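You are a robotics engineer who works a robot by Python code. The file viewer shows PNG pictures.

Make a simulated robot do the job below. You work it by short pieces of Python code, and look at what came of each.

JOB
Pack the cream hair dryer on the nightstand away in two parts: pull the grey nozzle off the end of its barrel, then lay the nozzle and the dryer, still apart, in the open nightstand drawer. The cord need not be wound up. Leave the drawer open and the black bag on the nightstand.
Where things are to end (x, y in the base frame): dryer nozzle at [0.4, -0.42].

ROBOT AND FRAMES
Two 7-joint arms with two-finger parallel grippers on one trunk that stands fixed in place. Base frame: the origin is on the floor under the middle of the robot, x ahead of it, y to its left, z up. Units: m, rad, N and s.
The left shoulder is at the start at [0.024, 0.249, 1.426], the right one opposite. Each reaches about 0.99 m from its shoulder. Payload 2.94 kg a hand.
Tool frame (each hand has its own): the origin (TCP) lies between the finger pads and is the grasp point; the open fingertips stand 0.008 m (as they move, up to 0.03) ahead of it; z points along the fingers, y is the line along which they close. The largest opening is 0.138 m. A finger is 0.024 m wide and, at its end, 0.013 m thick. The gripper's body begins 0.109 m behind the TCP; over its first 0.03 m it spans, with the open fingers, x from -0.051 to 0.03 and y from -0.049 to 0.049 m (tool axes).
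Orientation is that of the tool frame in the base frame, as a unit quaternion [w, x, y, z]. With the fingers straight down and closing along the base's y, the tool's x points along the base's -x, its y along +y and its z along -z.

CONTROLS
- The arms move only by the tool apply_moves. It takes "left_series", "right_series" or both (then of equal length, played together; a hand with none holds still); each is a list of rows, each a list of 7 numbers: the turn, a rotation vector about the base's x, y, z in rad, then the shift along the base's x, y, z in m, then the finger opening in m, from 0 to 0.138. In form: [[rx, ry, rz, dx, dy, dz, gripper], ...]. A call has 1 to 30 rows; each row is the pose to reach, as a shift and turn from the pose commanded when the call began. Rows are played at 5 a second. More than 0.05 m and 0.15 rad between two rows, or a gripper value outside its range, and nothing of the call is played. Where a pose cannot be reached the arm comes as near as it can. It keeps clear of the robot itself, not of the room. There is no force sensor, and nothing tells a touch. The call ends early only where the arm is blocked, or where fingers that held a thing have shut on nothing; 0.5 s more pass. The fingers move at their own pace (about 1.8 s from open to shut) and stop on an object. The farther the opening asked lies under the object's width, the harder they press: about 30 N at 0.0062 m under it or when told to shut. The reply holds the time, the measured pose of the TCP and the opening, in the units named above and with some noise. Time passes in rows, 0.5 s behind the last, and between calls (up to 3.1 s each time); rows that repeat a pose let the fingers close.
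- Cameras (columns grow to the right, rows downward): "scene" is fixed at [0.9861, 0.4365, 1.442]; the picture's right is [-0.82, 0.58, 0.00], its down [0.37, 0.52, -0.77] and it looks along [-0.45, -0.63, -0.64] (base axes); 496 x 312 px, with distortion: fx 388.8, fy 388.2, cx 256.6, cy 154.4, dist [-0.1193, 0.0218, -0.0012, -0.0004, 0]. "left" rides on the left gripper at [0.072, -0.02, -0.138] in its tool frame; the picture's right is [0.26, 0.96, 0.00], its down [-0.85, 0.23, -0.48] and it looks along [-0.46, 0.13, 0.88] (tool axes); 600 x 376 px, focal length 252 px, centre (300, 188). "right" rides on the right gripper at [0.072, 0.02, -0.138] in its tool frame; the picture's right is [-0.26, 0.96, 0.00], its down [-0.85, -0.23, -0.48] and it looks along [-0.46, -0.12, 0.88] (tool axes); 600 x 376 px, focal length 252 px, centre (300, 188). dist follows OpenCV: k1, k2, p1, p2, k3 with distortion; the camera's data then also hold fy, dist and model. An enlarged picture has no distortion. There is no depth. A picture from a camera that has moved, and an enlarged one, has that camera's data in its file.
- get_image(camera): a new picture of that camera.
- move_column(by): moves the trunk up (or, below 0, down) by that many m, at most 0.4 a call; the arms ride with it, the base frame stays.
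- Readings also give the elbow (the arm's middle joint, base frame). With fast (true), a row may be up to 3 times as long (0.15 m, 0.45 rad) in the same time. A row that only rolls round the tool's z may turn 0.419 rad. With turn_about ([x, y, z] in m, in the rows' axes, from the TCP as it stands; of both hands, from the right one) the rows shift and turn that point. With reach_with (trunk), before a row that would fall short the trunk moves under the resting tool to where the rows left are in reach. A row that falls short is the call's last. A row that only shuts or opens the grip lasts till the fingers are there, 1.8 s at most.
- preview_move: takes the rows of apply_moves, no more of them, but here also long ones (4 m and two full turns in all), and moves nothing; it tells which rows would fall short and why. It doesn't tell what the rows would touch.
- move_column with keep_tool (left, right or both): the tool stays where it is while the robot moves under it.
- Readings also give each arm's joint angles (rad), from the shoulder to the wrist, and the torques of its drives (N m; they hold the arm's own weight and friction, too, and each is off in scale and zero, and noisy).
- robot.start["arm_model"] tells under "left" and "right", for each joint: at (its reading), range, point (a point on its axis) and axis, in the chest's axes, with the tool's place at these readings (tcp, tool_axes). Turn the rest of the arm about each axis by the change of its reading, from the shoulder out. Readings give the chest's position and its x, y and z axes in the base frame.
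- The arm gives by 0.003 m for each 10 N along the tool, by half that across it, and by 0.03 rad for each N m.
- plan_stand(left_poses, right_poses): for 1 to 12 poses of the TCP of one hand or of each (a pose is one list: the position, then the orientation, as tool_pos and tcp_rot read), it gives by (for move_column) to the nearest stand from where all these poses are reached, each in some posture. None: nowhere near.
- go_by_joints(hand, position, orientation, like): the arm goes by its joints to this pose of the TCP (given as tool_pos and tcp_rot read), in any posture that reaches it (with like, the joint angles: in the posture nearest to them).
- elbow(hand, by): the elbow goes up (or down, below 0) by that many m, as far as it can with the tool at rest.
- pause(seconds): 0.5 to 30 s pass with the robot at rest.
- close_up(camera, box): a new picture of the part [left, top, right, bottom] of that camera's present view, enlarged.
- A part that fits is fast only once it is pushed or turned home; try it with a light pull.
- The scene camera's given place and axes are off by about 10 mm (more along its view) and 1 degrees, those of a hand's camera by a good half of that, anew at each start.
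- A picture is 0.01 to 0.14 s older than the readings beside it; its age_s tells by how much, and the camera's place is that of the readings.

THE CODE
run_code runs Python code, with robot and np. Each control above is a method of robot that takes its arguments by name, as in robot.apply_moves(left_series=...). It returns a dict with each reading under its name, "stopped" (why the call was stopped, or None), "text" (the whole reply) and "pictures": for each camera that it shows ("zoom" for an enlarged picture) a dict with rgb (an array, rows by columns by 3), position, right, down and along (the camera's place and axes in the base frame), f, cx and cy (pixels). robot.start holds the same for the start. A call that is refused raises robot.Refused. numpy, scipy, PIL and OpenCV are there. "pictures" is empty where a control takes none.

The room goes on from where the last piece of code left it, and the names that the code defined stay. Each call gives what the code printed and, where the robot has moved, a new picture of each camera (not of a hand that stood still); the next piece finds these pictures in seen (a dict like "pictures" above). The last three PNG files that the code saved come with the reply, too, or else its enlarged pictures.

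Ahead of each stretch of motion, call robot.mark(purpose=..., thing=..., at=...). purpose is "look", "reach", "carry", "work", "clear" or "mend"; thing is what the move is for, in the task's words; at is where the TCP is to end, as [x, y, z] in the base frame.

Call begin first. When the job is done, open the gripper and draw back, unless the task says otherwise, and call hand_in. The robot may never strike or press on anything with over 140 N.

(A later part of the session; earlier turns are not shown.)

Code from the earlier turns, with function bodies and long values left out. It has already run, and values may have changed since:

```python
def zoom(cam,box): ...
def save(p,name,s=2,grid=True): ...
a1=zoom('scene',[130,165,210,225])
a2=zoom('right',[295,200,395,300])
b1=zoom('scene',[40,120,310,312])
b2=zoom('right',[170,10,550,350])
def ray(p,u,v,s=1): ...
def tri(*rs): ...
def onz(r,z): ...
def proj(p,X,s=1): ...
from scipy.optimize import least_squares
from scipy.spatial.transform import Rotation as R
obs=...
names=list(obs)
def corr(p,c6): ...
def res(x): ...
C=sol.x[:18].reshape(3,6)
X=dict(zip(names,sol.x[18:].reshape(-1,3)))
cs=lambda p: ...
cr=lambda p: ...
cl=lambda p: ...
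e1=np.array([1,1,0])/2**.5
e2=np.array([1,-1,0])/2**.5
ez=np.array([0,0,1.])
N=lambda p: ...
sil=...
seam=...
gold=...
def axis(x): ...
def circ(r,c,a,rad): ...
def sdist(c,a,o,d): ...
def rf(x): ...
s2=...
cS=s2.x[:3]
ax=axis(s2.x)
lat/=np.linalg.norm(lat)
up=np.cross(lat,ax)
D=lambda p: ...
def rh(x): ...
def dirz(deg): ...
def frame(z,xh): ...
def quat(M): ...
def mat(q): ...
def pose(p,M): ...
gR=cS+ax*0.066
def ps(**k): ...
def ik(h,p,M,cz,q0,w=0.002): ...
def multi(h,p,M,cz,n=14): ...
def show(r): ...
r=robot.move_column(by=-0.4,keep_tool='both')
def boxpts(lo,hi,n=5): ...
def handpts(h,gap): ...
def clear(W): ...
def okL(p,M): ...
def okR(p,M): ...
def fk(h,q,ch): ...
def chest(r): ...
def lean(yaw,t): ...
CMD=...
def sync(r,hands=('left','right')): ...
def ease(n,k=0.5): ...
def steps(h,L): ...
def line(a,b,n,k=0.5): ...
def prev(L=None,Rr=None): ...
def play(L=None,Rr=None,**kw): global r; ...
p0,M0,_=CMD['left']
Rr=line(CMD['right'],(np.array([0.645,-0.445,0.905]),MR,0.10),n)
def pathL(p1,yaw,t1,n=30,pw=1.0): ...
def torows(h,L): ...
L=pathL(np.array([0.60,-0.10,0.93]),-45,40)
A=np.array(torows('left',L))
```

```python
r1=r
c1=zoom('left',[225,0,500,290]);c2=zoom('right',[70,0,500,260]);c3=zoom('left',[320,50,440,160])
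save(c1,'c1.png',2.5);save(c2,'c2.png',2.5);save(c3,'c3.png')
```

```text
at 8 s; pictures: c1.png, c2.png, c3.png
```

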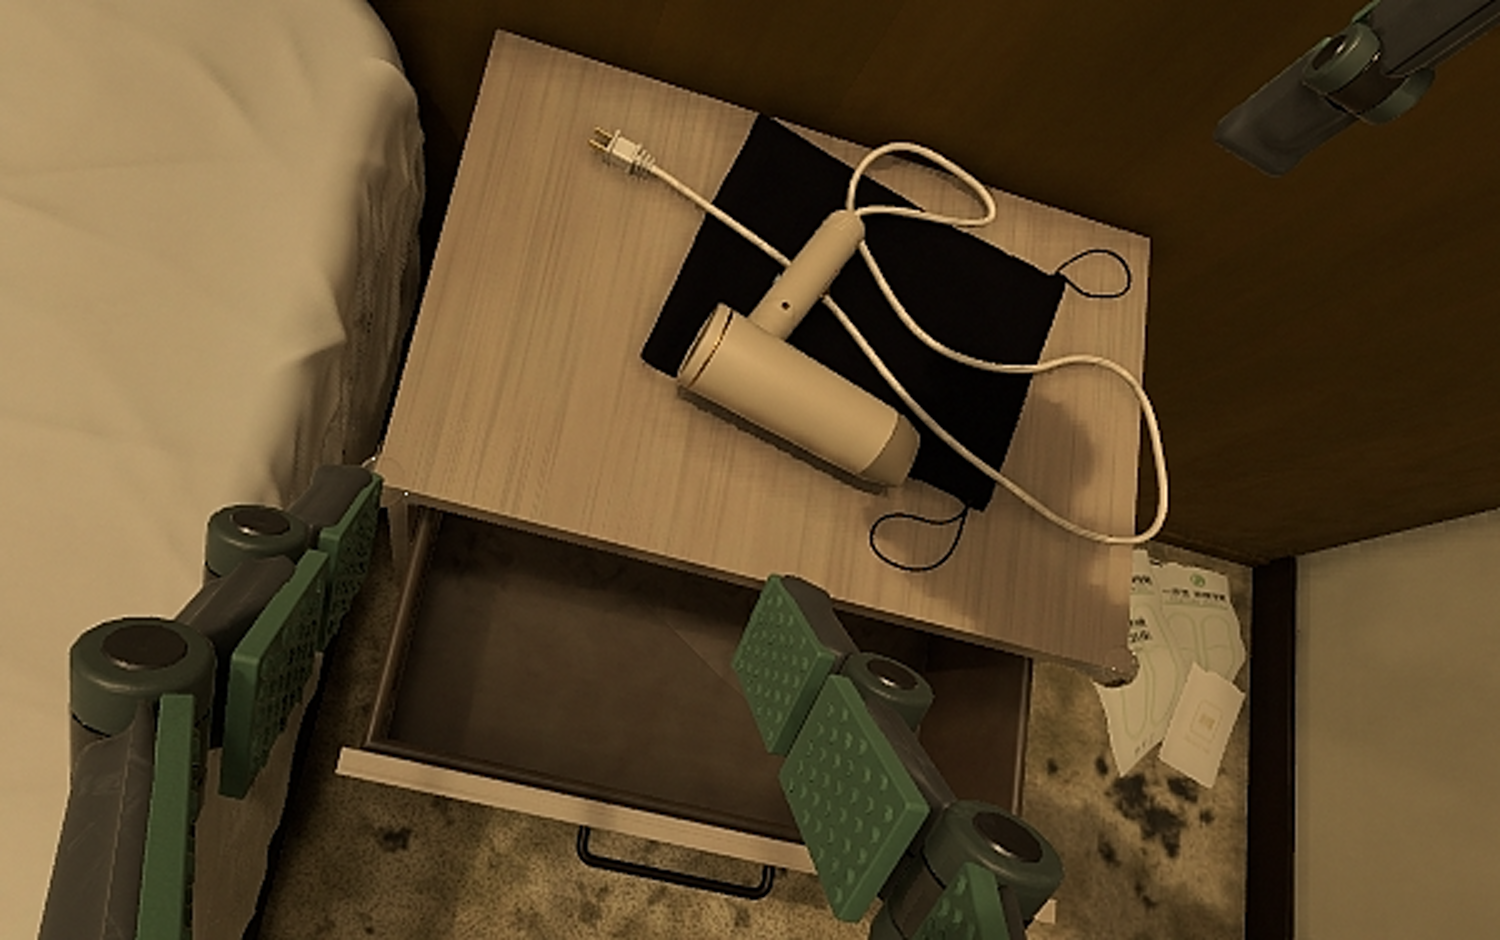

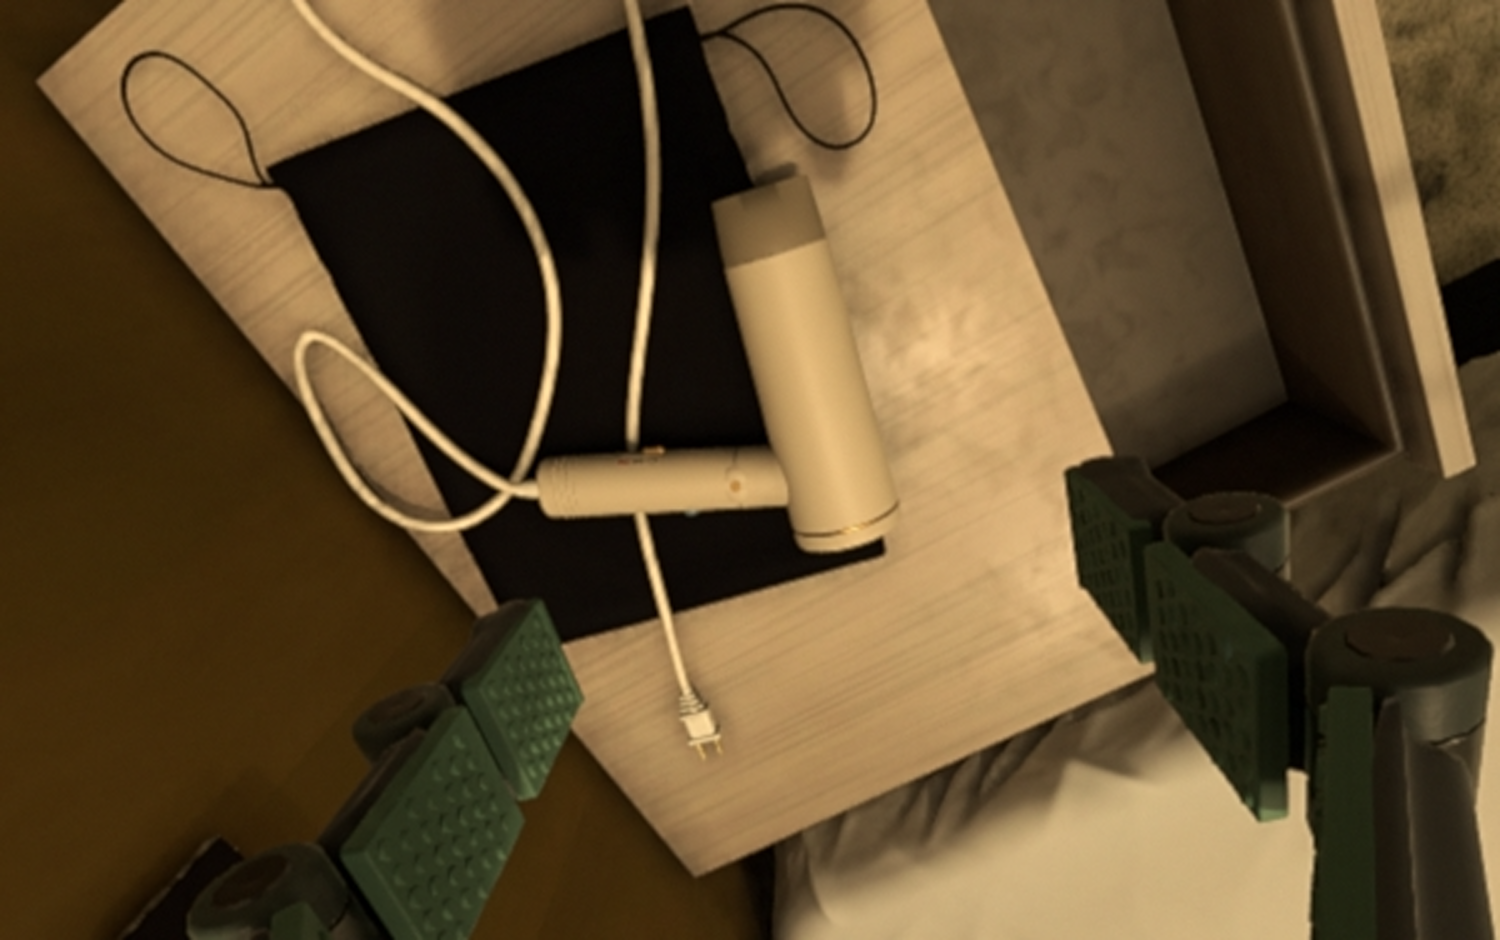

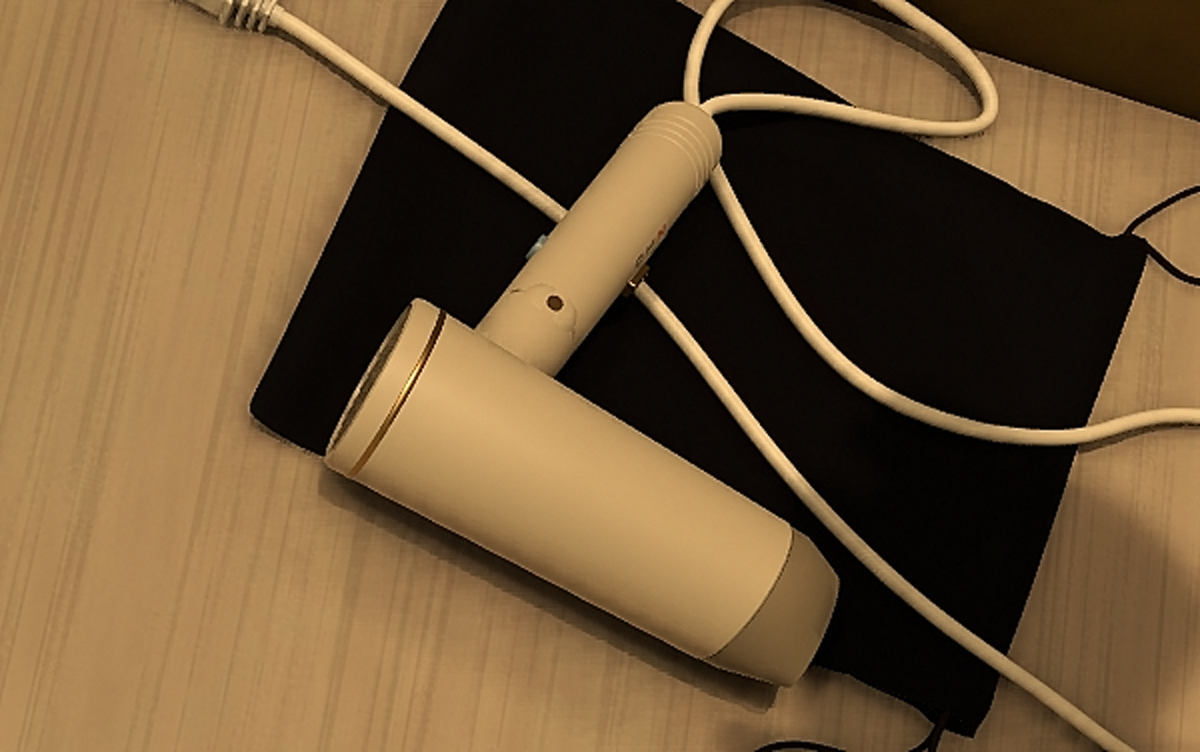

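```python
def corr(p,c6):   # correction in the camera's own axes
    q=dict(p);A=np.c_[p['right'],p['down'],p['along']];B=A@R.from_rotvec(c6[:3]).as_matrix()
    q['right'],q['down'],q['along']=B.T;q['position']=p['position']+A@c6[3:];return q
obs.pop('bag_BLc')
obs['top_BL']+=[('l',c1,497,30,2.5),('r',c2,697,877,2.5)]
obs['top_BR']+=[('l',c1,1151,239,2.5),('r',c2,37,80,2.5)]
obs['front_L_out']+=[('l',c1,335,772,2.5),('r',c2,1475,464,2.5)]
obs['front_L_in']+=[('l',c1,343,747,2.5),('r',c2,1447,478,2.5)]
obs['front_R_out']+=[('l',c1,1055,923,2.5)]
obs['front_R_in']+=[('l',c1,1056,901,2.5)]
obs['hinge']+=[('l',c3,555,302,2),('r',c2,735,486,2.5)]
obs['cordexit']+=[('r',c2,538,490,2.5)]
obs['plug']+=[('l',c1,624,149,2.5),('r',c2,700,724,2.5)]
obs['bag_FLc']=[('s',b1,685,503,3),('l',c3,249,412,2),('r',c2,885,555,2.5)]
obs['floor_FL']=[('l',c1,387,738,2.5),('r',c2,1287,399,2.5)]
obs.pop('floor_FL')
def bundle():
    global names,C,X
    names=list(obs)
    X0=np.array([tri(*[ray(p,u,v,s) for c,p,u,v,s in obs[n]])[0] for n in names])
    sol=least_squares(res,np.r_[np.zeros(18),X0.ravel()],loss='soft_l1')
    C=sol.x[:18].reshape(3,6);X=dict(zip(names,sol.x[18:].reshape(-1,3)))
    print(C.round(4),sol.cost,np.abs(sol.fun).max())
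    for n in names: print(n,X[n].round(4),N(X[n]))
bundle()
print('floor',[N(onz(ray(cr(c2),1287,399,2.5),z)) for z in(0.31,0.32,0.33)],[N(onz(ray(cs(b1),1201,349,3),z)) for z in(0.31,0.32,0.33)])
robot.mark(purpose='reach',thing='hair dryer',at=[float(v) for v in gR])
r=robot.move_column(by=-0.33,keep_tool='both');print(r['text'])
```

```text
[[ 0.0036  0.0267  0.0209 -0.     -0.0092  0.0038]
 [ 0.0003 -0.0057 -0.0067 -0.0012  0.0001 -0.0002]
 [ 0.0092 -0.0045  0.0053 -0.0038  0.0004  0.    ]] 16.952263388374735 2.2251876654175073
top_FL [ 0.7759 -0.1415  0.5207] [0.4485 0.6487 0.5207]
top_FR [ 0.3495 -0.5666  0.5213] [-0.1535  0.6477  0.5213]
top_BL [ 1.0576 -0.4258  0.521 ] [0.4467 1.0489 0.521 ]
top_BR [ 0.6308 -0.8498  0.5217] [-0.1549  1.0469  0.5217]
front_L_out [ 0.6177 -0.0156  0.4918] [0.4258 0.4478 0.4918]
front_L_in [ 0.63   -0.0281  0.4918] [0.4256 0.4653 0.4918]
front_R_out [ 0.2252 -0.4078  0.4916] [-0.1291  0.4476  0.4916]
front_R_in [ 0.2369 -0.4199  0.4914] [-0.1294  0.4644  0.4914]
hinge [ 0.7293 -0.4659  0.5662] [0.1863 0.8451 0.5662]
cordexit [ 0.7677 -0.5784  0.5457] [0.1338 0.9518 0.5457]
bagstr [ 0.5311 -0.5289  0.5212] [0.0016 0.7496 0.5212]
bag_BRc [ 0.6482 -0.7356  0.5251] [-0.0618  0.9786  0.5251]
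plug [ 0.9116 -0.4517  0.533 ] [0.3252 0.964  0.533 ]
hR [ 0.3636 -0.2657  0.4121] [0.0692 0.445  0.4121]
hL [ 0.4771 -0.1536  0.4103] [0.2287 0.446  0.4103]
bag_FLc [ 0.76   -0.3654  0.5264] [0.279  0.7958 0.5264]
floor [array([0.4081, 0.4752, 0.31  ]), array([0.4036, 0.4787, 0.32  ]), array([0.399 , 0.4823, 0.33  ])] [array([-0.1217,  0.4919,  0.31  ]), array([-0.1118,  0.4911,  0.32  ]), array([-0.102 ,  0.4902,  0.33  ])]
time: 13.3
left_tool_pos: [0.6, -0.1012, 0.9318]
left_tcp_rot: [0.13, 0.869, -0.358, 0.316]
left_finger_gap: 0.0841
left_joint angles: [1.77, 0.819, -1.461, 2.18, 0.977, -1.012, -1.948]
left_joint torques: [18.86, 5.42, 14.47, -0.73, -1.55, 0.37, 0.0]
left_elbow: [0.4529, 0.3728, 1.1546]
right_tool_pos: [0.6454, -0.4457, 0.9043]
right_tcp_rot: [0.001, -0.259, 0.966, 0.001]
right_finger_gap: 0.1013
right_joint angles: [1.11, 1.26, -0.602, 1.655, 1.508, -1.859, 0.073]
right_joint torques: [29.82, 9.96, 9.46, 0.77, -1.0, -0.1, -0.46]
right_elbow: [0.3173, -0.5528, 1.0641]
trunk travel left (down, up): [-0.251, 0.483]
chest position: [0.0599, -0.0006, 1.0819]
chest axes: [[0.9865, 0.0001, -0.1637], [0.0, 1.0, 0.0003], [0.1637, -0.0003, 0.9865]]
at 13 s; pictures: scene
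```

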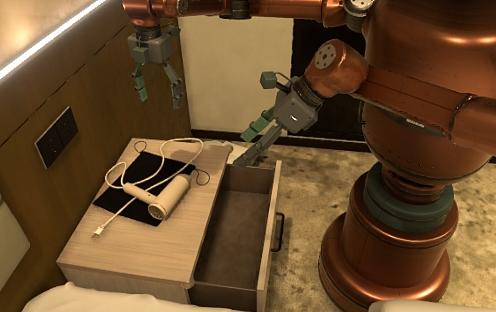

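```python
robot.mark(purpose='reach',thing='hair dryer',at=[float(v) for v in gR])
r=robot.move_column(by=-0.215);print(r['text']);sync(r)
d1=zoom('right',[150,0,480,260]);d2=zoom('left',[300,0,600,200]);d0=robot.get_image(camera='scene')['pictures']['scene']
save(d1,'d1.png',2.5);save(d2,'d2.png');save(d0,'d0.png')
```

```text
time: 16.7
left_tool_pos: [0.6015, -0.0997, 0.7152]
left_tcp_rot: [0.13, 0.869, -0.358, 0.316]
left_finger_gap: 0.0837
left_joint angles: [1.927, 0.853, -1.325, 2.433, 0.906, -1.295, -1.799]
left_joint torques: [16.36, 3.65, 12.66, -0.55, -1.8, 0.36, -0.13]
left_elbow: [0.5539, 0.3684, 0.897]
right_tool_pos: [0.6462, -0.444, 0.6879]
right_tcp_rot: [-0.001, -0.259, 0.966, -0.002]
right_finger_gap: 0.1013
right_joint angles: [0.986, 1.515, -0.236, 1.99, 1.646, -1.841, 0.208]
right_joint torques: [20.34, 11.52, 9.28, -1.25, -1.07, -0.13, -0.49]
right_elbow: [0.3342, -0.5935, 0.8488]
trunk travel left (down, up): [-0.036, 0.698]
chest position: [0.153, 0.0007, 0.865]
chest axes: [[0.9059, 0.0002, -0.4235], [0.0, 1.0, 0.0004], [0.4235, -0.0003, 0.9059]]
at 17 s; pictures: scene, right, left, d1.png, d2.png, d0.png
```

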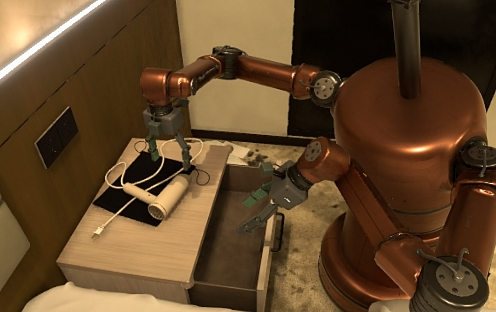

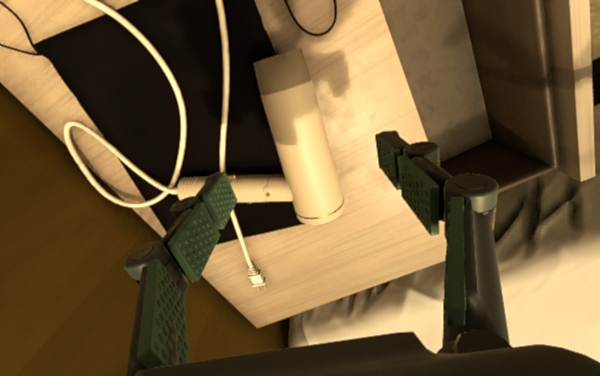

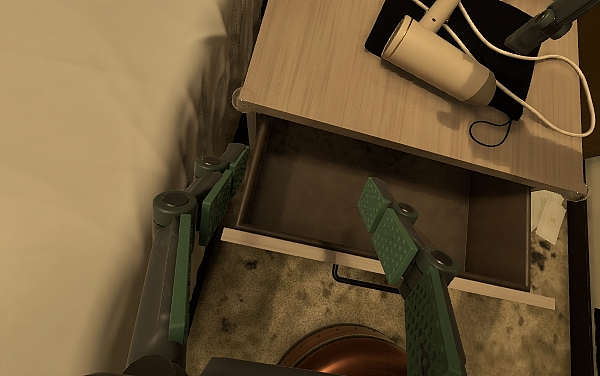

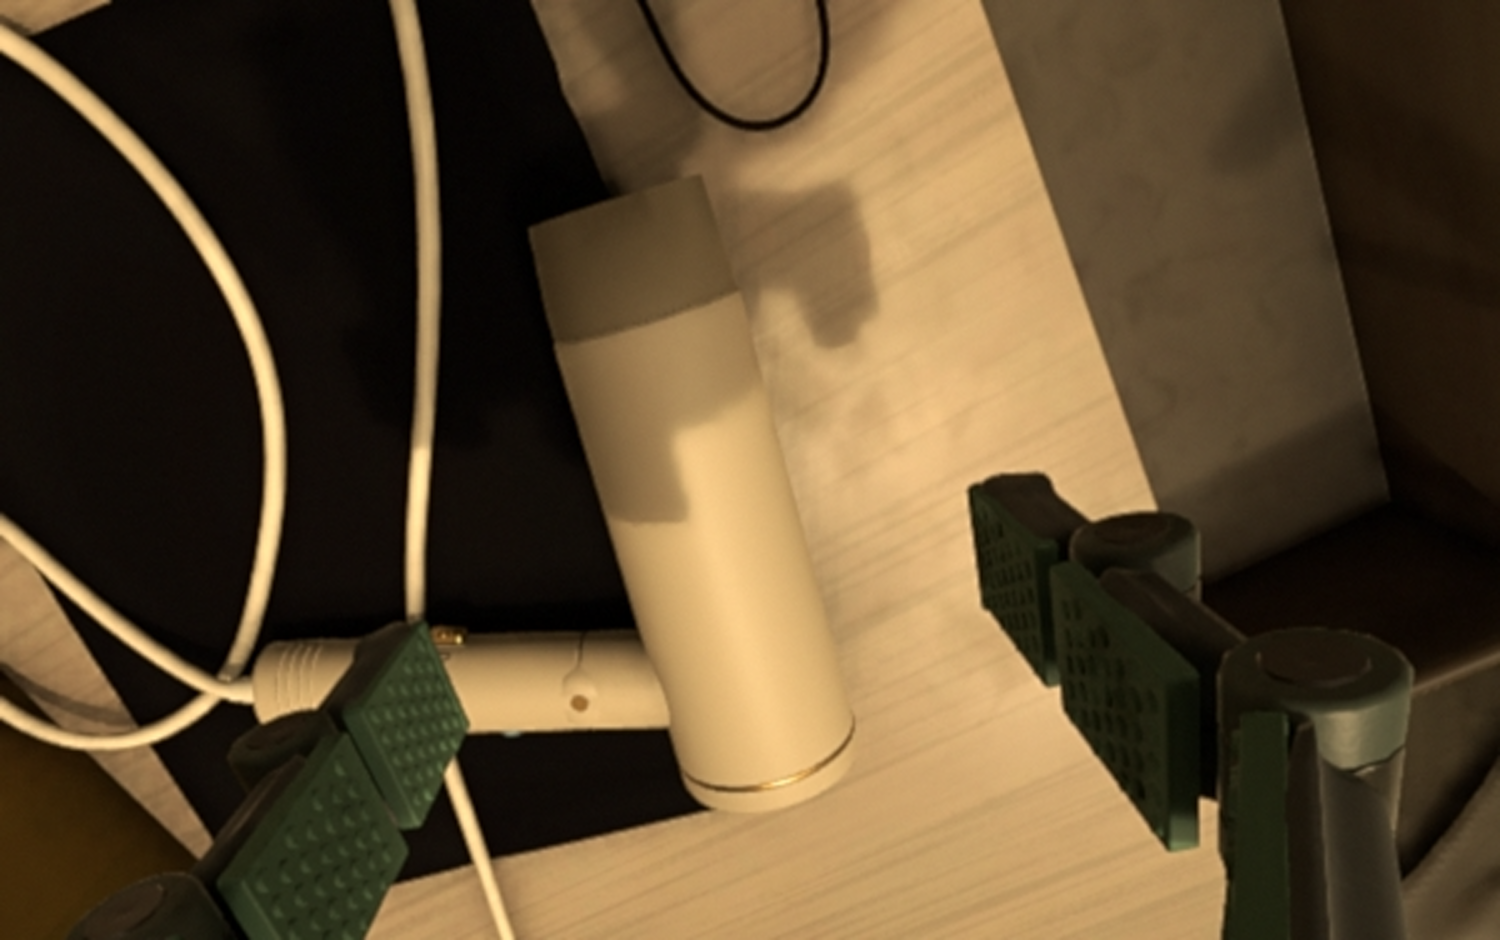

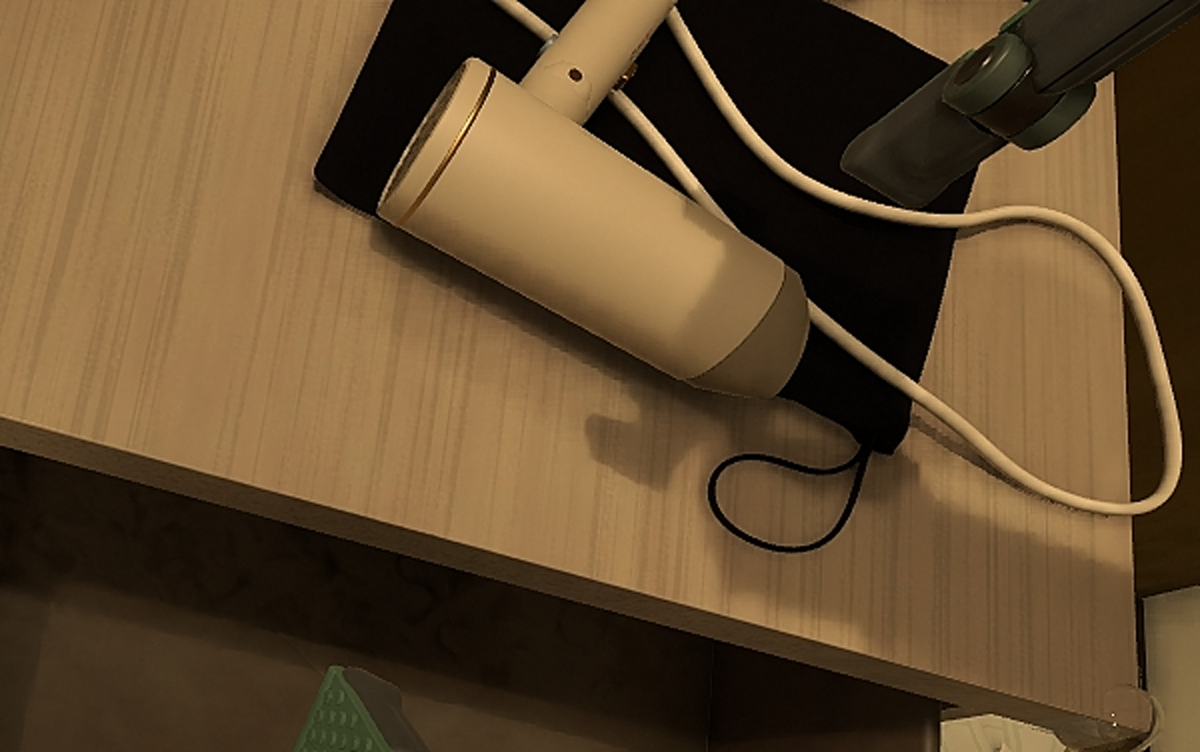

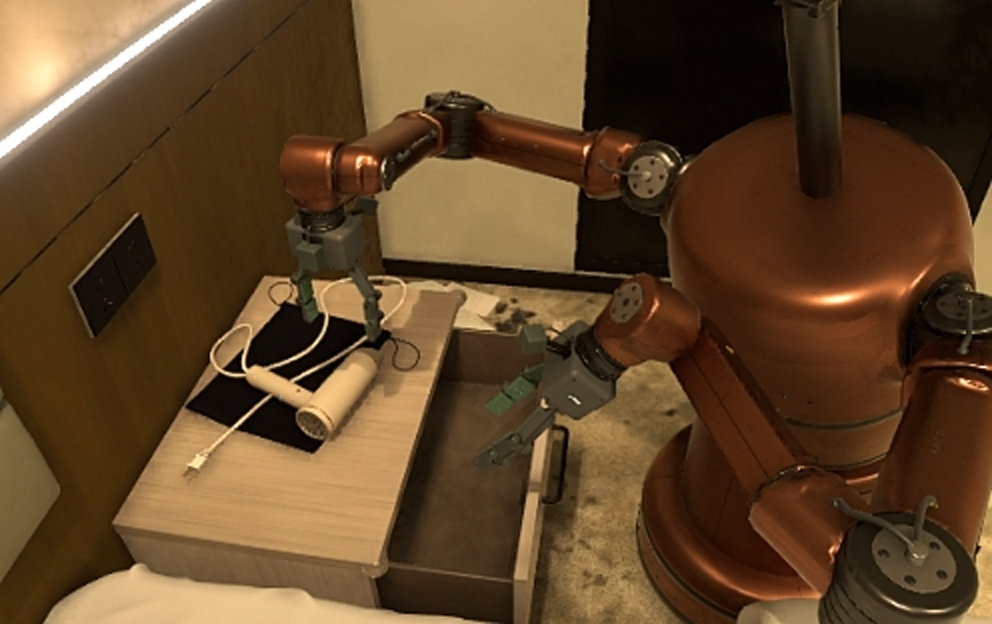

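```python
r2=r
d3=zoom('left',[200,70,600,320]);save(d3,'d3.png',2.5)
obs['hinge']+=[('r',d1,580,704,2.5),('l',d2,575,75,2)]
obs['cordexit']+=[('r',d1,253,689,2.5)]
obs['bag_FLc']+=[('l',d2,313,177,2)]
bundle()
def rays(p,s,L): return [ray(p,u,v,s) for u,v in L]
def fitbarrel():
    global sil,seam,gold,s2,cS,ax,lat,up
    sil=rays(cs(a1),2,[(560,121),(440,243),(367,322),(690,215),(580,367),(475,508)])+rays(cr(a2),2,[(562,167),(700,279),(840,393),(445,306),(590,442),(730,565)])+rays(cl(c3),2,[(455,317),(620,417),(785,520),(360,481),(530,568),(700,656)])+rays(cr(d1),2.5,[(557,352),(609,522),(637,622),(741,298),(795,500),(850,700)])+rays(cl(d2),2,[(503,75),(640,162),(780,261),(410,232),(550,309),(680,378)])
    seam=rays(cr(a2),2,[(557,180),(552,210),(528,252),(490,286),(455,301)])+rays(cl(c3),2,[(791,540),(768,595),(725,646)])+rays(cr(d1),2.5,[(570,343),(650,322),(728,295)])+rays(cl(d2),2,[(783,280),(757,328),(710,370)])
    gold=rays(cs(a1),2,[(330,388),(395,410),(440,452),(464,495)])+rays(cl(c3),2,[(441,325),(409,385),(365,458)])+rays(cr(d1),2.5,[(700,781),(775,784),(840,750)])+rays(cl(d2),2,[(491,85),(463,133),(415,207)])
    s2=least_squares(rf,[0.611,-0.472,0.551,0.53,0.03,0.027,0.143,0.032],x_scale=[.01,.01,.01,.1,.1,.01,.01,.01],diff_step=1e-4)
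    print(s2.x.round(4),np.degrees(s2.x[3:5]),rf(s2.x).round(1))
    cS=s2.x[:3];ax=axis(s2.x);lat=np.cross(ax,ez);lat/=np.linalg.norm(lat); up=np.cross(lat,ax)
fitbarrel()
for n in('hinge','cordexit'):print(n,D(X[n]))
print('tip',[D(onz(q,cS[2])) for q in rays(cr(d1),2.5,[(528,229),(701,175),(555,345),(739,291)])])
print('handle front',[D(onz(q,0.549)) for q in rays(cr(d1),2.5,[(635,630),(540,632),(465,628)])],'cord',[D(onz(q,0.53)) for q in rays(cr(d1),2.5,[(415,600),(420,450)])])
print('floor',[N(onz(ray(cr(d1),1390,499,2.5),z)) for z in(0.31,0.32,0.33)])
```

```text
[[ 0.0034  0.0264  0.0213  0.0004 -0.0092  0.0044]
 [ 0.0007 -0.0063 -0.0069 -0.0004  0.0006 -0.    ]
 [ 0.0101 -0.0051  0.0055 -0.0034  0.0011  0.0003]] 17.777286755696956 2.21662654176999
top_FL [ 0.7757 -0.1415  0.5208] [0.4484 0.6486 0.5208]
top_FR [ 0.3499 -0.5662  0.5215] [-0.153   0.6478  0.5215]
top_BL [ 1.0574 -0.4255  0.5212] [0.4468 1.0486 0.5212]
top_BR [ 0.6309 -0.8494  0.5219] [-0.1545  1.0467  0.5219]
front_L_out [ 0.6178 -0.0156  0.4919] [0.4258 0.4479 0.4919]
front_L_in [ 0.63   -0.028   0.4919] [0.4257 0.4653 0.4919]
front_R_out [ 0.2256 -0.4074  0.4917] [-0.1286  0.4476  0.4917]
front_R_in [ 0.2373 -0.4195  0.4914] [-0.1288  0.4644  0.4914]
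hinge [ 0.7294 -0.4652  0.5669] [0.1868 0.8448 0.5669]
cordexit [ 0.7673 -0.5784  0.5459] [0.1336 0.9515 0.5459]
bagstr [ 0.5311 -0.5285  0.5218] [0.0018 0.7492 0.5218]
bag_BRc [ 0.6483 -0.7351  0.5255] [-0.0613  0.9782  0.5255]
plug [ 0.9114 -0.4513  0.5333] [0.3253 0.9636 0.5333]
hR [ 0.3637 -0.2657  0.4119] [0.0693 0.4451 0.4119]
hL [ 0.4772 -0.1536  0.4103] [0.2288 0.4461 0.4103]
bag_FLc [ 0.7601 -0.365   0.5272] [0.2794 0.7956 0.5272]
[ 0.6091 -0.472   0.5525  0.5265  0.0119  0.0268  0.1421  0.0316] [30.16733559  0.68161976] [-1.   0.2 -0.  -0.1  0.3 -0.1  0.   0.5  0.9 -0.2  1.1  0.4 -1.  -0.3
 -0.4 -0.  -0.2 -0.   0.8 -0.   0.2 -0.6 -0.5  0.3 -0.2  0.9 -0.6 -0.8
 -0.  -0.1  0.   0.3  0.5  0.3  0.4  0.5  0.3  0.4  0.1  0.3  0.2  0.3
  0.6  0.4  0.2  0.1  0.5  0.2  0.5  0.1  0.4  0.6  0.1  0.2  0.3  0.5
  0.4]
hinge [0.1076 0.0547 0.0132]
cordexit [ 0.0832  0.1715 -0.0076]
tip [array([-0.0291,  0.0253,  0.0004]), array([-0.0292, -0.0232,  0.0004]), array([0.0009, 0.028 , 0.    ]), array([ 0.0008, -0.0261,  0.    ])]
handle front [array([ 0.0941,  0.033 , -0.0046]), array([ 0.0866,  0.0643, -0.0045]), array([ 0.0787,  0.0882, -0.0044])] cord [array([ 0.0709,  0.1091, -0.0233]), array([ 0.022 ,  0.0859, -0.0227])]
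floor [array([0.4107, 0.4723, 0.31  ]), array([0.4043, 0.4774, 0.32  ]), array([0.3978, 0.4825, 0.33  ])]
at 17 s; pictures: d3.png
```

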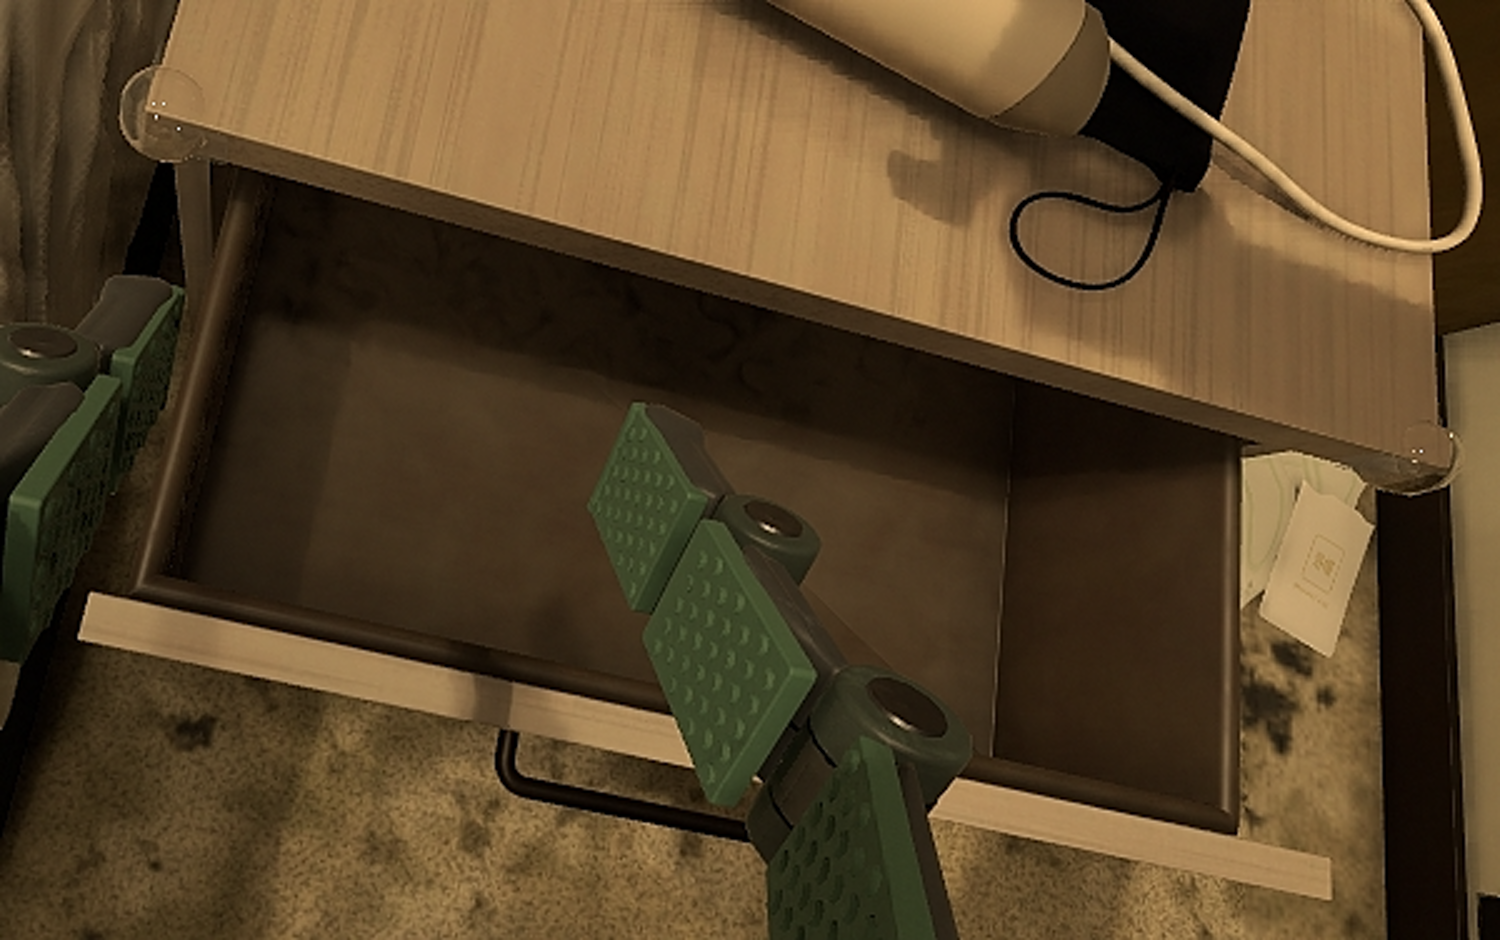

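```python
def onplane(q,p,n):
    o,d=q;return o+d*((p-o)@n)/(d@n)
pL,ML,_=CMD['left'];pR,MR_,_=CMD['right']
for uv in[(630,405),(587,506),(694,492),(633,608),(706,521),(803,673)]:
    print('L pad',(ML.T@(onplane(ray(cl(d3),*uv,2.5),pL+ML[:,1]*0.042,ML[:,1])-pL)).round(4))
for uv in[(419,625),(468,722),(342,726),(421,823)]:
    print('R pad',(MR_.T@(onplane(ray(cr(d1),*uv,2.5),pR-MR_[:,1]*0.0506,MR_[:,1])-pR)).round(4))
for z in(0.315,0.325,0.335):
    print(z,[N(onz(q,z)) for q in rays(cl(d3),2.5,[(1012,440),(993,752)])],N(onz(ray(cs(b1),1201,349,3),z)),N(onz(ray(cr(b2),560,122,2),z)),N(onz(ray(cr(d1),1390,499,2.5),z)),N(onz(ray(cl(d3),186,573,2.5),z)))
for z in(0.455,0.465):
    print(z,[N(onz(q,z)) for q in rays(cl(d3),2.5,[(1238,833),(1218,803),(134,590),(160,572)])])
print('slab',[N(onplane(q,e2*0.648,e2)) for q in rays(cl(d2),2,[(0,417),(0,447),(700,615),(700,640)])])
print('front',[N(onz(q,0.4917)) for q in rays(cl(d3),2.5,[(91,592),(77,637),(1330,858),(1332,899)])])
```

```text
L pad [0.0112 0.042  0.0182]
L pad [-0.0111  0.042   0.0179]
L pad [ 0.014   0.042  -0.0175]
L pad [-0.0092  0.042  -0.0163]
L pad [ 0.0133  0.042  -0.0243]
L pad [ 0.0146  0.042  -0.0575]
R pad [ 0.017  -0.0506  0.0132]
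R pad [-0.0059 -0.0506  0.0153]
R pad [ 0.0185 -0.0506 -0.0251]
R pad [-0.0054 -0.0506 -0.0178]
0.315 [array([-0.1171,  0.6931,  0.315 ]), array([-0.1154,  0.4856,  0.315 ])] [-0.1165  0.4917  0.315 ] [-0.1009  0.5098  0.315 ] [0.4074 0.4749 0.315 ] [0.4013 0.4891 0.315 ]
0.325 [array([-0.1081,  0.6889,  0.325 ]), array([-0.1065,  0.4852,  0.325 ])] [-0.1066  0.4907  0.325 ] [-0.1013  0.5095  0.325 ] [0.4011 0.48   0.325 ] [0.4008 0.4886 0.325 ]
0.335 [array([-0.0992,  0.6847,  0.335 ]), array([-0.0976,  0.4848,  0.335 ])] [-0.0969  0.4899  0.335 ] [-0.1018  0.5093  0.335 ] [0.3946 0.485  0.335 ] [0.4004 0.488  0.335 ]
0.455 [array([-0.1253,  0.4663,  0.455 ]), array([-0.114 ,  0.4783,  0.455 ]), array([0.4142, 0.4708, 0.455 ]), array([0.4057, 0.4803, 0.455 ])]
0.465 [array([-0.1131,  0.4662,  0.465 ]), array([-0.102 ,  0.4779,  0.465 ]), array([0.4133, 0.4706, 0.465 ]), array([0.405 , 0.4799, 0.465 ])]
slab [array([0.3867, 0.648 , 0.5224]), array([0.3844, 0.648 , 0.4977]), array([0.0695, 0.648 , 0.5154]), array([0.0484, 0.648 , 0.4921])]
front [array([0.4262, 0.466 , 0.4917]), array([0.427 , 0.4487, 0.4917]), array([-0.1286,  0.4634,  0.4917]), array([-0.1292,  0.4463,  0.4917])]
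at 17 s; pictures: none, as the robot has not moved
```

```python
padobs={'r':(d1,2.5,pR.copy(),MR_.copy(),0.1013,[(1,-1,0,419,625),(-1,-1,0,468,722),(1,-1,1,342,726),(-1,-1,1,421,823),(1,1,0,968,488),(-1,1,0,976,600),(1,1,1,1036,542),(-1,1,1,1042,683)]),
'l':(d3,2.5,pL.copy(),ML.copy(),0.0839,[(1,1,0,630,405),(-1,1,0,587,506),(1,1,1,694,492),(-1,1,1,633,608),(1,-1,0,186,288),(-1,-1,0,168,400),(1,-1,1,135,365),(-1,-1,1,116,492)])}
def padres(c,c6,pp):
    im,s,p,M,g,O=padobs[c];o=[]
    for sx,sy,b,u,v in O:
        o+=list((proj(corr(im,c6),p+M@np.array([sx*pp[2],sy*(g/2+pp[3]),pp[0]-b*pp[1]]),s)-[u,v])/(im['f']*s)/0.004)
    return o+[(pp[2]-0.0115)/0.0005,pp[3]/0.0005]
def res2(x):
    C=x[8:26].reshape(3,6)
    return np.r_[res(x[8:]),padres('r',C[1],x[:4]),padres('l',C[2],x[4:8])]
so=least_squares(res2,np.r_[0.02,0.036,0.012,0,0.02,0.036,0.012,0,C.ravel(),np.array([X[n] for n in names]).ravel()],loss='soft_l1')
print(so.x[:8].round(4),so.cost,so.fun[-36:].round(1));C=so.x[8:26].reshape(3,6);X=dict(zip(names,so.x[26:].reshape(-1,3)));print(C.round(4))
for n in names[:10]: print(n,X[n].round(4),N(X[n]))
fitbarrel()
for z in(0.32,0.33):
    print(z,[N(onz(q,z)) for q in rays(cl(d3),2.5,[(1012,440),(993,752)])],N(onz(ray(cr(b2),560,122,2),z)),N(onz(ray(cr(d1),1390,499,2.5),z)),N(onz(ray(cl(d3),186,573,2.5),z)))
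```

```text
[0.0217 0.0344 0.0113 0.0019 0.0203 0.0335 0.0112 0.    ] 42.71871319915748 [ 0.6 -0.4 -0.8 -0.3  5.5 -3.4 -0.7  0.3  0.1 -0.2  1.9  0.2 -1.9  3.7
  0.   1.4 -0.3  3.8  1.3 -1.1  1.  -1.2 -1.7  0.8 -0.3  0.2 -1.  -0.1
 -1.5  0.2  1.1 -0.3  0.5  0.7 -0.6  0.1]
[[ 0.0034  0.026   0.0176 -0.0002 -0.0087  0.0077]
 [ 0.0028 -0.0049 -0.0086  0.001   0.0029  0.0021]
 [ 0.0096 -0.0043  0.0022 -0.0046  0.0008  0.0018]]
top_FL [ 0.7754 -0.1407  0.5213] [0.4487 0.6478 0.5213]
top_FR [ 0.3522 -0.5646  0.5218] [-0.1502  0.6483  0.5218]
top_BL [ 1.0565 -0.4226  0.5214] [0.4482 1.0458 0.5214]
top_BR [ 0.6329 -0.8463  0.5221] [-0.1509  1.046   0.5221]
front_L_out [ 0.6176 -0.0157  0.4933] [0.4256 0.4478 0.4933]
front_L_in [ 0.6297 -0.0281  0.4933] [0.4254 0.4651 0.4933]
front_R_out [ 0.228  -0.4066  0.4933] [-0.1263  0.4487  0.4933]
front_R_in [ 0.2397 -0.4186  0.493 ] [-0.1265  0.4655  0.493 ]
hinge [ 0.7305 -0.4629  0.5668] [0.1892 0.8438 0.5668]
cordexit [ 0.768  -0.5752  0.5467] [0.1363 0.9498 0.5467]
[ 0.6106 -0.47    0.5526  0.5305  0.0131  0.0267  0.1415  0.0315] [30.39469877  0.75020866] [-0.8  0.4  0.1 -0.3  0.1 -0.3  0.1  0.5  0.9 -0.2  1.   0.4 -0.9 -0.1
 -0.1 -0.2 -0.4 -0.2  0.7 -0.1  0.2 -0.6 -0.5  0.1 -0.7  0.5 -0.9 -0.4
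  0.3  0.1  0.1  0.2  0.4  0.1  0.3  0.   0.8  0.8  0.5  0.2  0.3  0.6
  0.5  0.4  0.   0.2  0.4  0.2  0.8  0.3  0.6  0.4  0.4  0.3  0.   0.7
  0.5]
0.32 [array([-0.111 ,  0.6918,  0.32  ]), array([-0.11  ,  0.4868,  0.32  ])] [-0.0988  0.51    0.32  ] [0.4057 0.4767 0.32  ] [0.4011 0.4885 0.32  ]
0.33 [array([-0.102 ,  0.6877,  0.33  ]), array([-0.101 ,  0.4863,  0.33  ])] [-0.0992  0.5099  0.33  ] [0.3992 0.4818 0.33  ] [0.4006 0.488  0.33  ]
at 17 s; pictures: none, as the robot has not moved
```

```python
FZ=0.328
BOX={'top':([-0.152,0.648,0.494],[0.449,1.05,0.5215]),'front':([-0.128,0.447,0.3],[0.426,0.4655,0.493]),'inner':([-0.11,0.46,0.3],[0.413,0.48,0.464]),
     'sideR':([-0.114,0.46,0.3],[-0.102,0.9,0.464]),'sideL':([0.401,0.46,0.3],[0.414,0.9,0.464]),'floor':([-0.11,0.46,0.3],[0.417,0.9,FZ])}
ch=chest(r);qL=np.array(r['left_joint angles']);qR=np.array(r['right_joint angles'])
print(fk('left',qL,ch)[0],fk('right',qR,ch)[0])
for yaw in(-50,-65,-80):
  for t in(10,14,18):
    M=lean(yaw,t);p=np.array([0.4,-0.42,FZ+0.016])-M[:,2]*0.016
    q,e=ik('left',p,M,ch,np.array([1.7,-0.3,-1.7,1.1,1.2,-0.8,-2.3]))
    c=clear(handpts('left',0.07)@M.T+p)
    print(yaw,t,q.round(2),round(e,4),fk('left',q,ch)[2][3].round(2),c['top'],c['front'],c['inner'],robot.preview_move(left_series=torows('left',line(CMD['left'],(p,M,0.07),10)))['text'])
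TG=0.067
gR=cS+ax*TG;gR[2]=0.562;MR=frame(-ez,-ax)
for (a,b,z,yaw,th) in((0.27,0.76,0.66,-45,20),(0.25,0.76,0.66,-55,25),(0.27,0.78,0.66,-45,30)):
    d=dirz(yaw);t=np.radians(th);A=d*np.cos(t)-ez*np.sin(t);M=frame(-ez*np.cos(t)-d*np.sin(t),-A);p=a*e1+b*e2+z*ez
    q,e=ik('right',p,M,ch,qR);print('R',p.round(3),q.round(2),round(e,4),fk('right',q,ch)[2][[3,5]].round(2).tolist())
    sm=p+M@MR.T@(cS-gR);Ml=lean(yaw,90-th+15)
    for back in(0.03,0.09):
        q,e=ik('left',sm-A*back,Ml,ch,qL);print('  L',(sm-A*back).round(3),q.round(2),round(e,4),fk('left',q,ch)[2][[3,5]].round(2).tolist())
```

```text
[ 0.60082833 -0.0988427   0.71517015] [ 0.64604551 -0.44323852  0.68792632]
-50 10 [ 1.7  -0.4  -1.69  1.12  1.06 -1.18 -1.98] 0.0174 [ 0.42 -0.02  0.71] 0.002 0.034 0.025 left hand would fall short: row 10 (row 10: joint 2 at its end (1 is at the shoulder); short by 0.019 m and 0.017 rad; no clear posture reaches the last pose from here; it does with the tool turned by [-0.209, -0.175, 0.0] rad about the base axes; with reach_with the robot looks for a place from which the rows are in reach)
-50 14 [ 1.67 -0.4  -1.71  1.14  0.96 -1.17 -1.93] 0.0091 [ 0.42 -0.02  0.7 ] 0.015 0.023 0.016 left hand would fall short: row 10 (row 10: joint 2 at its end (1 is at the shoulder); short by 0.008 m and 0.0 rad; no clear posture reaches the last pose from here; it does with the tool turned by [-0.209, -0.175, 0.0] rad about the base axes; with reach_with the robot looks for a place from which the rows are in reach)
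-50 18 [ 1.63 -0.4  -1.73  1.16  0.86 -1.17 -1.88] 0.0016 [ 0.41 -0.01  0.69] 0.028 0.013 0.006 every row is in reach
-65 10 [ 1.71 -0.4  -1.69  1.1   1.1  -1.14 -2.27] 0.0114 [ 0.42 -0.02  0.71] -0.0 0.034 0.024 left hand would fall short: row 10 (row 10: joint 2 at its end (1 is at the shoulder); short by 0.011 m and 0.017 rad; no clear posture reaches the last pose from here; it does with the tool turned by [-0.244, -0.105, 0.0] rad about the base axes; with reach_with the robot looks for a place from which the rows are in reach)
-65 14 [ 1.7  -0.4  -1.72  1.11  1.04 -1.11 -2.22] 0.0004 [ 0.42 -0.02  0.71] 0.012 0.023 0.016 every row is in reach
-65 18 [ 1.78 -0.36 -1.81  1.21  1.02 -1.   -2.07] 0.0 [ 0.43 -0.02  0.73] 0.024 0.014 0.006 every row is in reach
-80 10 [ 1.72 -0.4  -1.68  1.07  1.15 -1.11 -2.57] 0.0076 [ 0.42 -0.02  0.72] -0.002 0.038 0.028 left hand would fall short: row 10 (row 10: joint 2 at its end (1 is at the shoulder); short by 0.006 m and 0.017 rad; no clear posture reaches the last pose from here; it does with the tool turned by [-0.157, -0.209, 0.035] rad about the base axes; with reach_with the robot looks for a place from which the rows are in reach)
-80 14 [ 1.82 -0.38 -1.79  1.13  1.22 -0.97 -2.47] 0.0 [ 0.43 -0.02  0.74] 0.007 0.028 0.02 every row is in reach
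-80 18 [ 1.81 -0.33 -1.82  1.22  1.11 -0.91 -2.37] 0.0 [ 0.45 -0.01  0.74] 0.018 0.018 0.012 every row is in reach
R [ 0.728 -0.346  0.66 ] [ 1.37  1.14 -0.49  1.5   1.71 -2.01  1.49] 0.0 [[0.46, -0.51, 0.8], [0.79, -0.41, 0.9]]
  L [ 0.662 -0.28   0.684] [ 1.62  0.4  -1.56  1.83 -0.46 -1.05 -1.39] 0.0001 [[0.55, 0.25, 0.72], [0.48, -0.1, 0.71]]
  L [ 0.622 -0.24   0.705] [ 1.6   0.48 -1.57  2.04 -0.45 -1.17 -1.45] 0.0 [[0.55, 0.28, 0.73], [0.44, -0.06, 0.73]]
R [ 0.714 -0.361  0.66 ] [ 1.31  1.21 -0.46  1.5   1.82 -1.95  1.61] 0.0 [[0.44, -0.53, 0.81], [0.78, -0.45, 0.89]]
  L [ 0.661 -0.285  0.692] [ 1.49  0.44 -1.36  1.87 -0.26 -0.79 -1.73] 0.0001 [[0.53, 0.27, 0.69], [0.52, -0.08, 0.74]]
  L [ 0.63  -0.241  0.718] [ 1.49  0.55 -1.36  2.08 -0.23 -0.89 -1.74] 0.0 [[0.53, 0.31, 0.71], [0.49, -0.03, 0.76]]
R [ 0.742 -0.361  0.66 ] [ 1.53  1.13 -0.69  1.21  1.87 -2.01  1.32] 0.0 [[0.48, -0.49, 0.83], [0.83, -0.45, 0.88]]
  L [ 0.68  -0.298  0.7  ] [ 1.71  0.38 -1.48  1.84 -0.1  -1.05 -1.57] 0.0 [[0.56, 0.23, 0.76], [0.5, -0.12, 0.77]]
  L [ 0.643 -0.261  0.73 ] [ 1.73  0.46 -1.48  2.05 -0.07 -1.18 -1.58] 0.0 [[0.56, 0.25, 0.77], [0.47, -0.09, 0.8]]
at 17 s; pictures: scene
```

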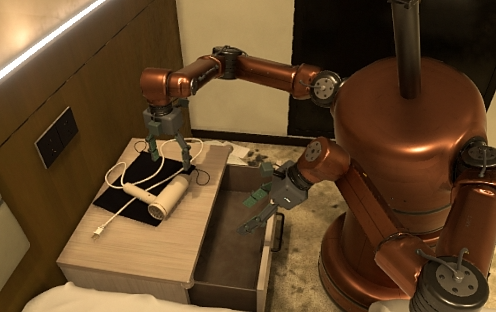

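```python
def bez(P,s):
    P=[np.array(p,float) for p in P]
    while len(P)>1:P=[a+(b-a)*s for a,b in zip(P,P[1:])]
    return P[0]
def slerp(A,B,s): return R.from_rotvec(R.from_matrix(B@A.T).as_rotvec()*s).as_matrix()@A
def sm(s,a=0,b=1): s=np.clip((s-a)/(b-a),0,1);return 3*s*s-2*s**3
p0,M0,g0=CMD['right']
Rr=[(bez([p0,gR+ez*0.10,gR+ez*0.06,gR],s),slerp(M0,MR,sm(s,0,0.6)),0.1-0.014*sm(s,0,0.5)) for s in ease(10,0.8)]
print(gR)
if 'every row' in prev(None,Rr):
    robot.mark(purpose='reach',thing='hair dryer',at=[float(v) for v in gR])
    play(None,Rr)
    save(zoom('left',[330,0,560,140]),'e1.png');save(zoom('scene',[110,120,230,235]),'e2.png')
```

```text
[ 0.66836946 -0.4361384   0.562     ]
R steps 10 (np.float64(0.0188), 0.0025215128618771496)
every row is in reach
time: 19.4
left_tool_pos: [0.6005, -0.0998, 0.7141]
left_tcp_rot: [0.13, 0.869, -0.358, 0.315]
left_finger_gap: 0.0841
left_joint angles: [1.929, 0.853, -1.323, 2.436, 0.909, -1.297, -1.798]
left_joint torques: [16.76, 3.29, 12.86, -0.39, -1.85, 0.24, -0.06]
left_elbow: [0.5526, 0.3681, 0.8952]
right_tool_pos: [0.6685, -0.4378, 0.5635]
right_tcp_rot: [0.002, -0.264, 0.965, 0.003]
right_finger_gap: 0.0854
right_joint angles: [0.911, 1.405, -0.426, 1.943, 1.438, -1.637, 0.164]
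right_joint torques: [20.33, 12.19, 9.89, 1.31, -1.14, 0.03, -0.48]
right_elbow: [0.3401, -0.585, 0.8019]
right joints allow a turn about the tool's z of: [2.793, -3.142]
trunk travel left (down, up): [-0.036, 0.698]
chest position: [0.1525, -0.0008, 0.865]
chest axes: [[0.9054, 0.0001, -0.4245], [0.0, 1.0, 0.0003], [0.4245, -0.0002, 0.9054]]
right err [ 0.0001 -0.0017  0.0015] [ 0.007 -0.002  0.004]
at 19 s; pictures: scene, right, e1.png, e2.png
```

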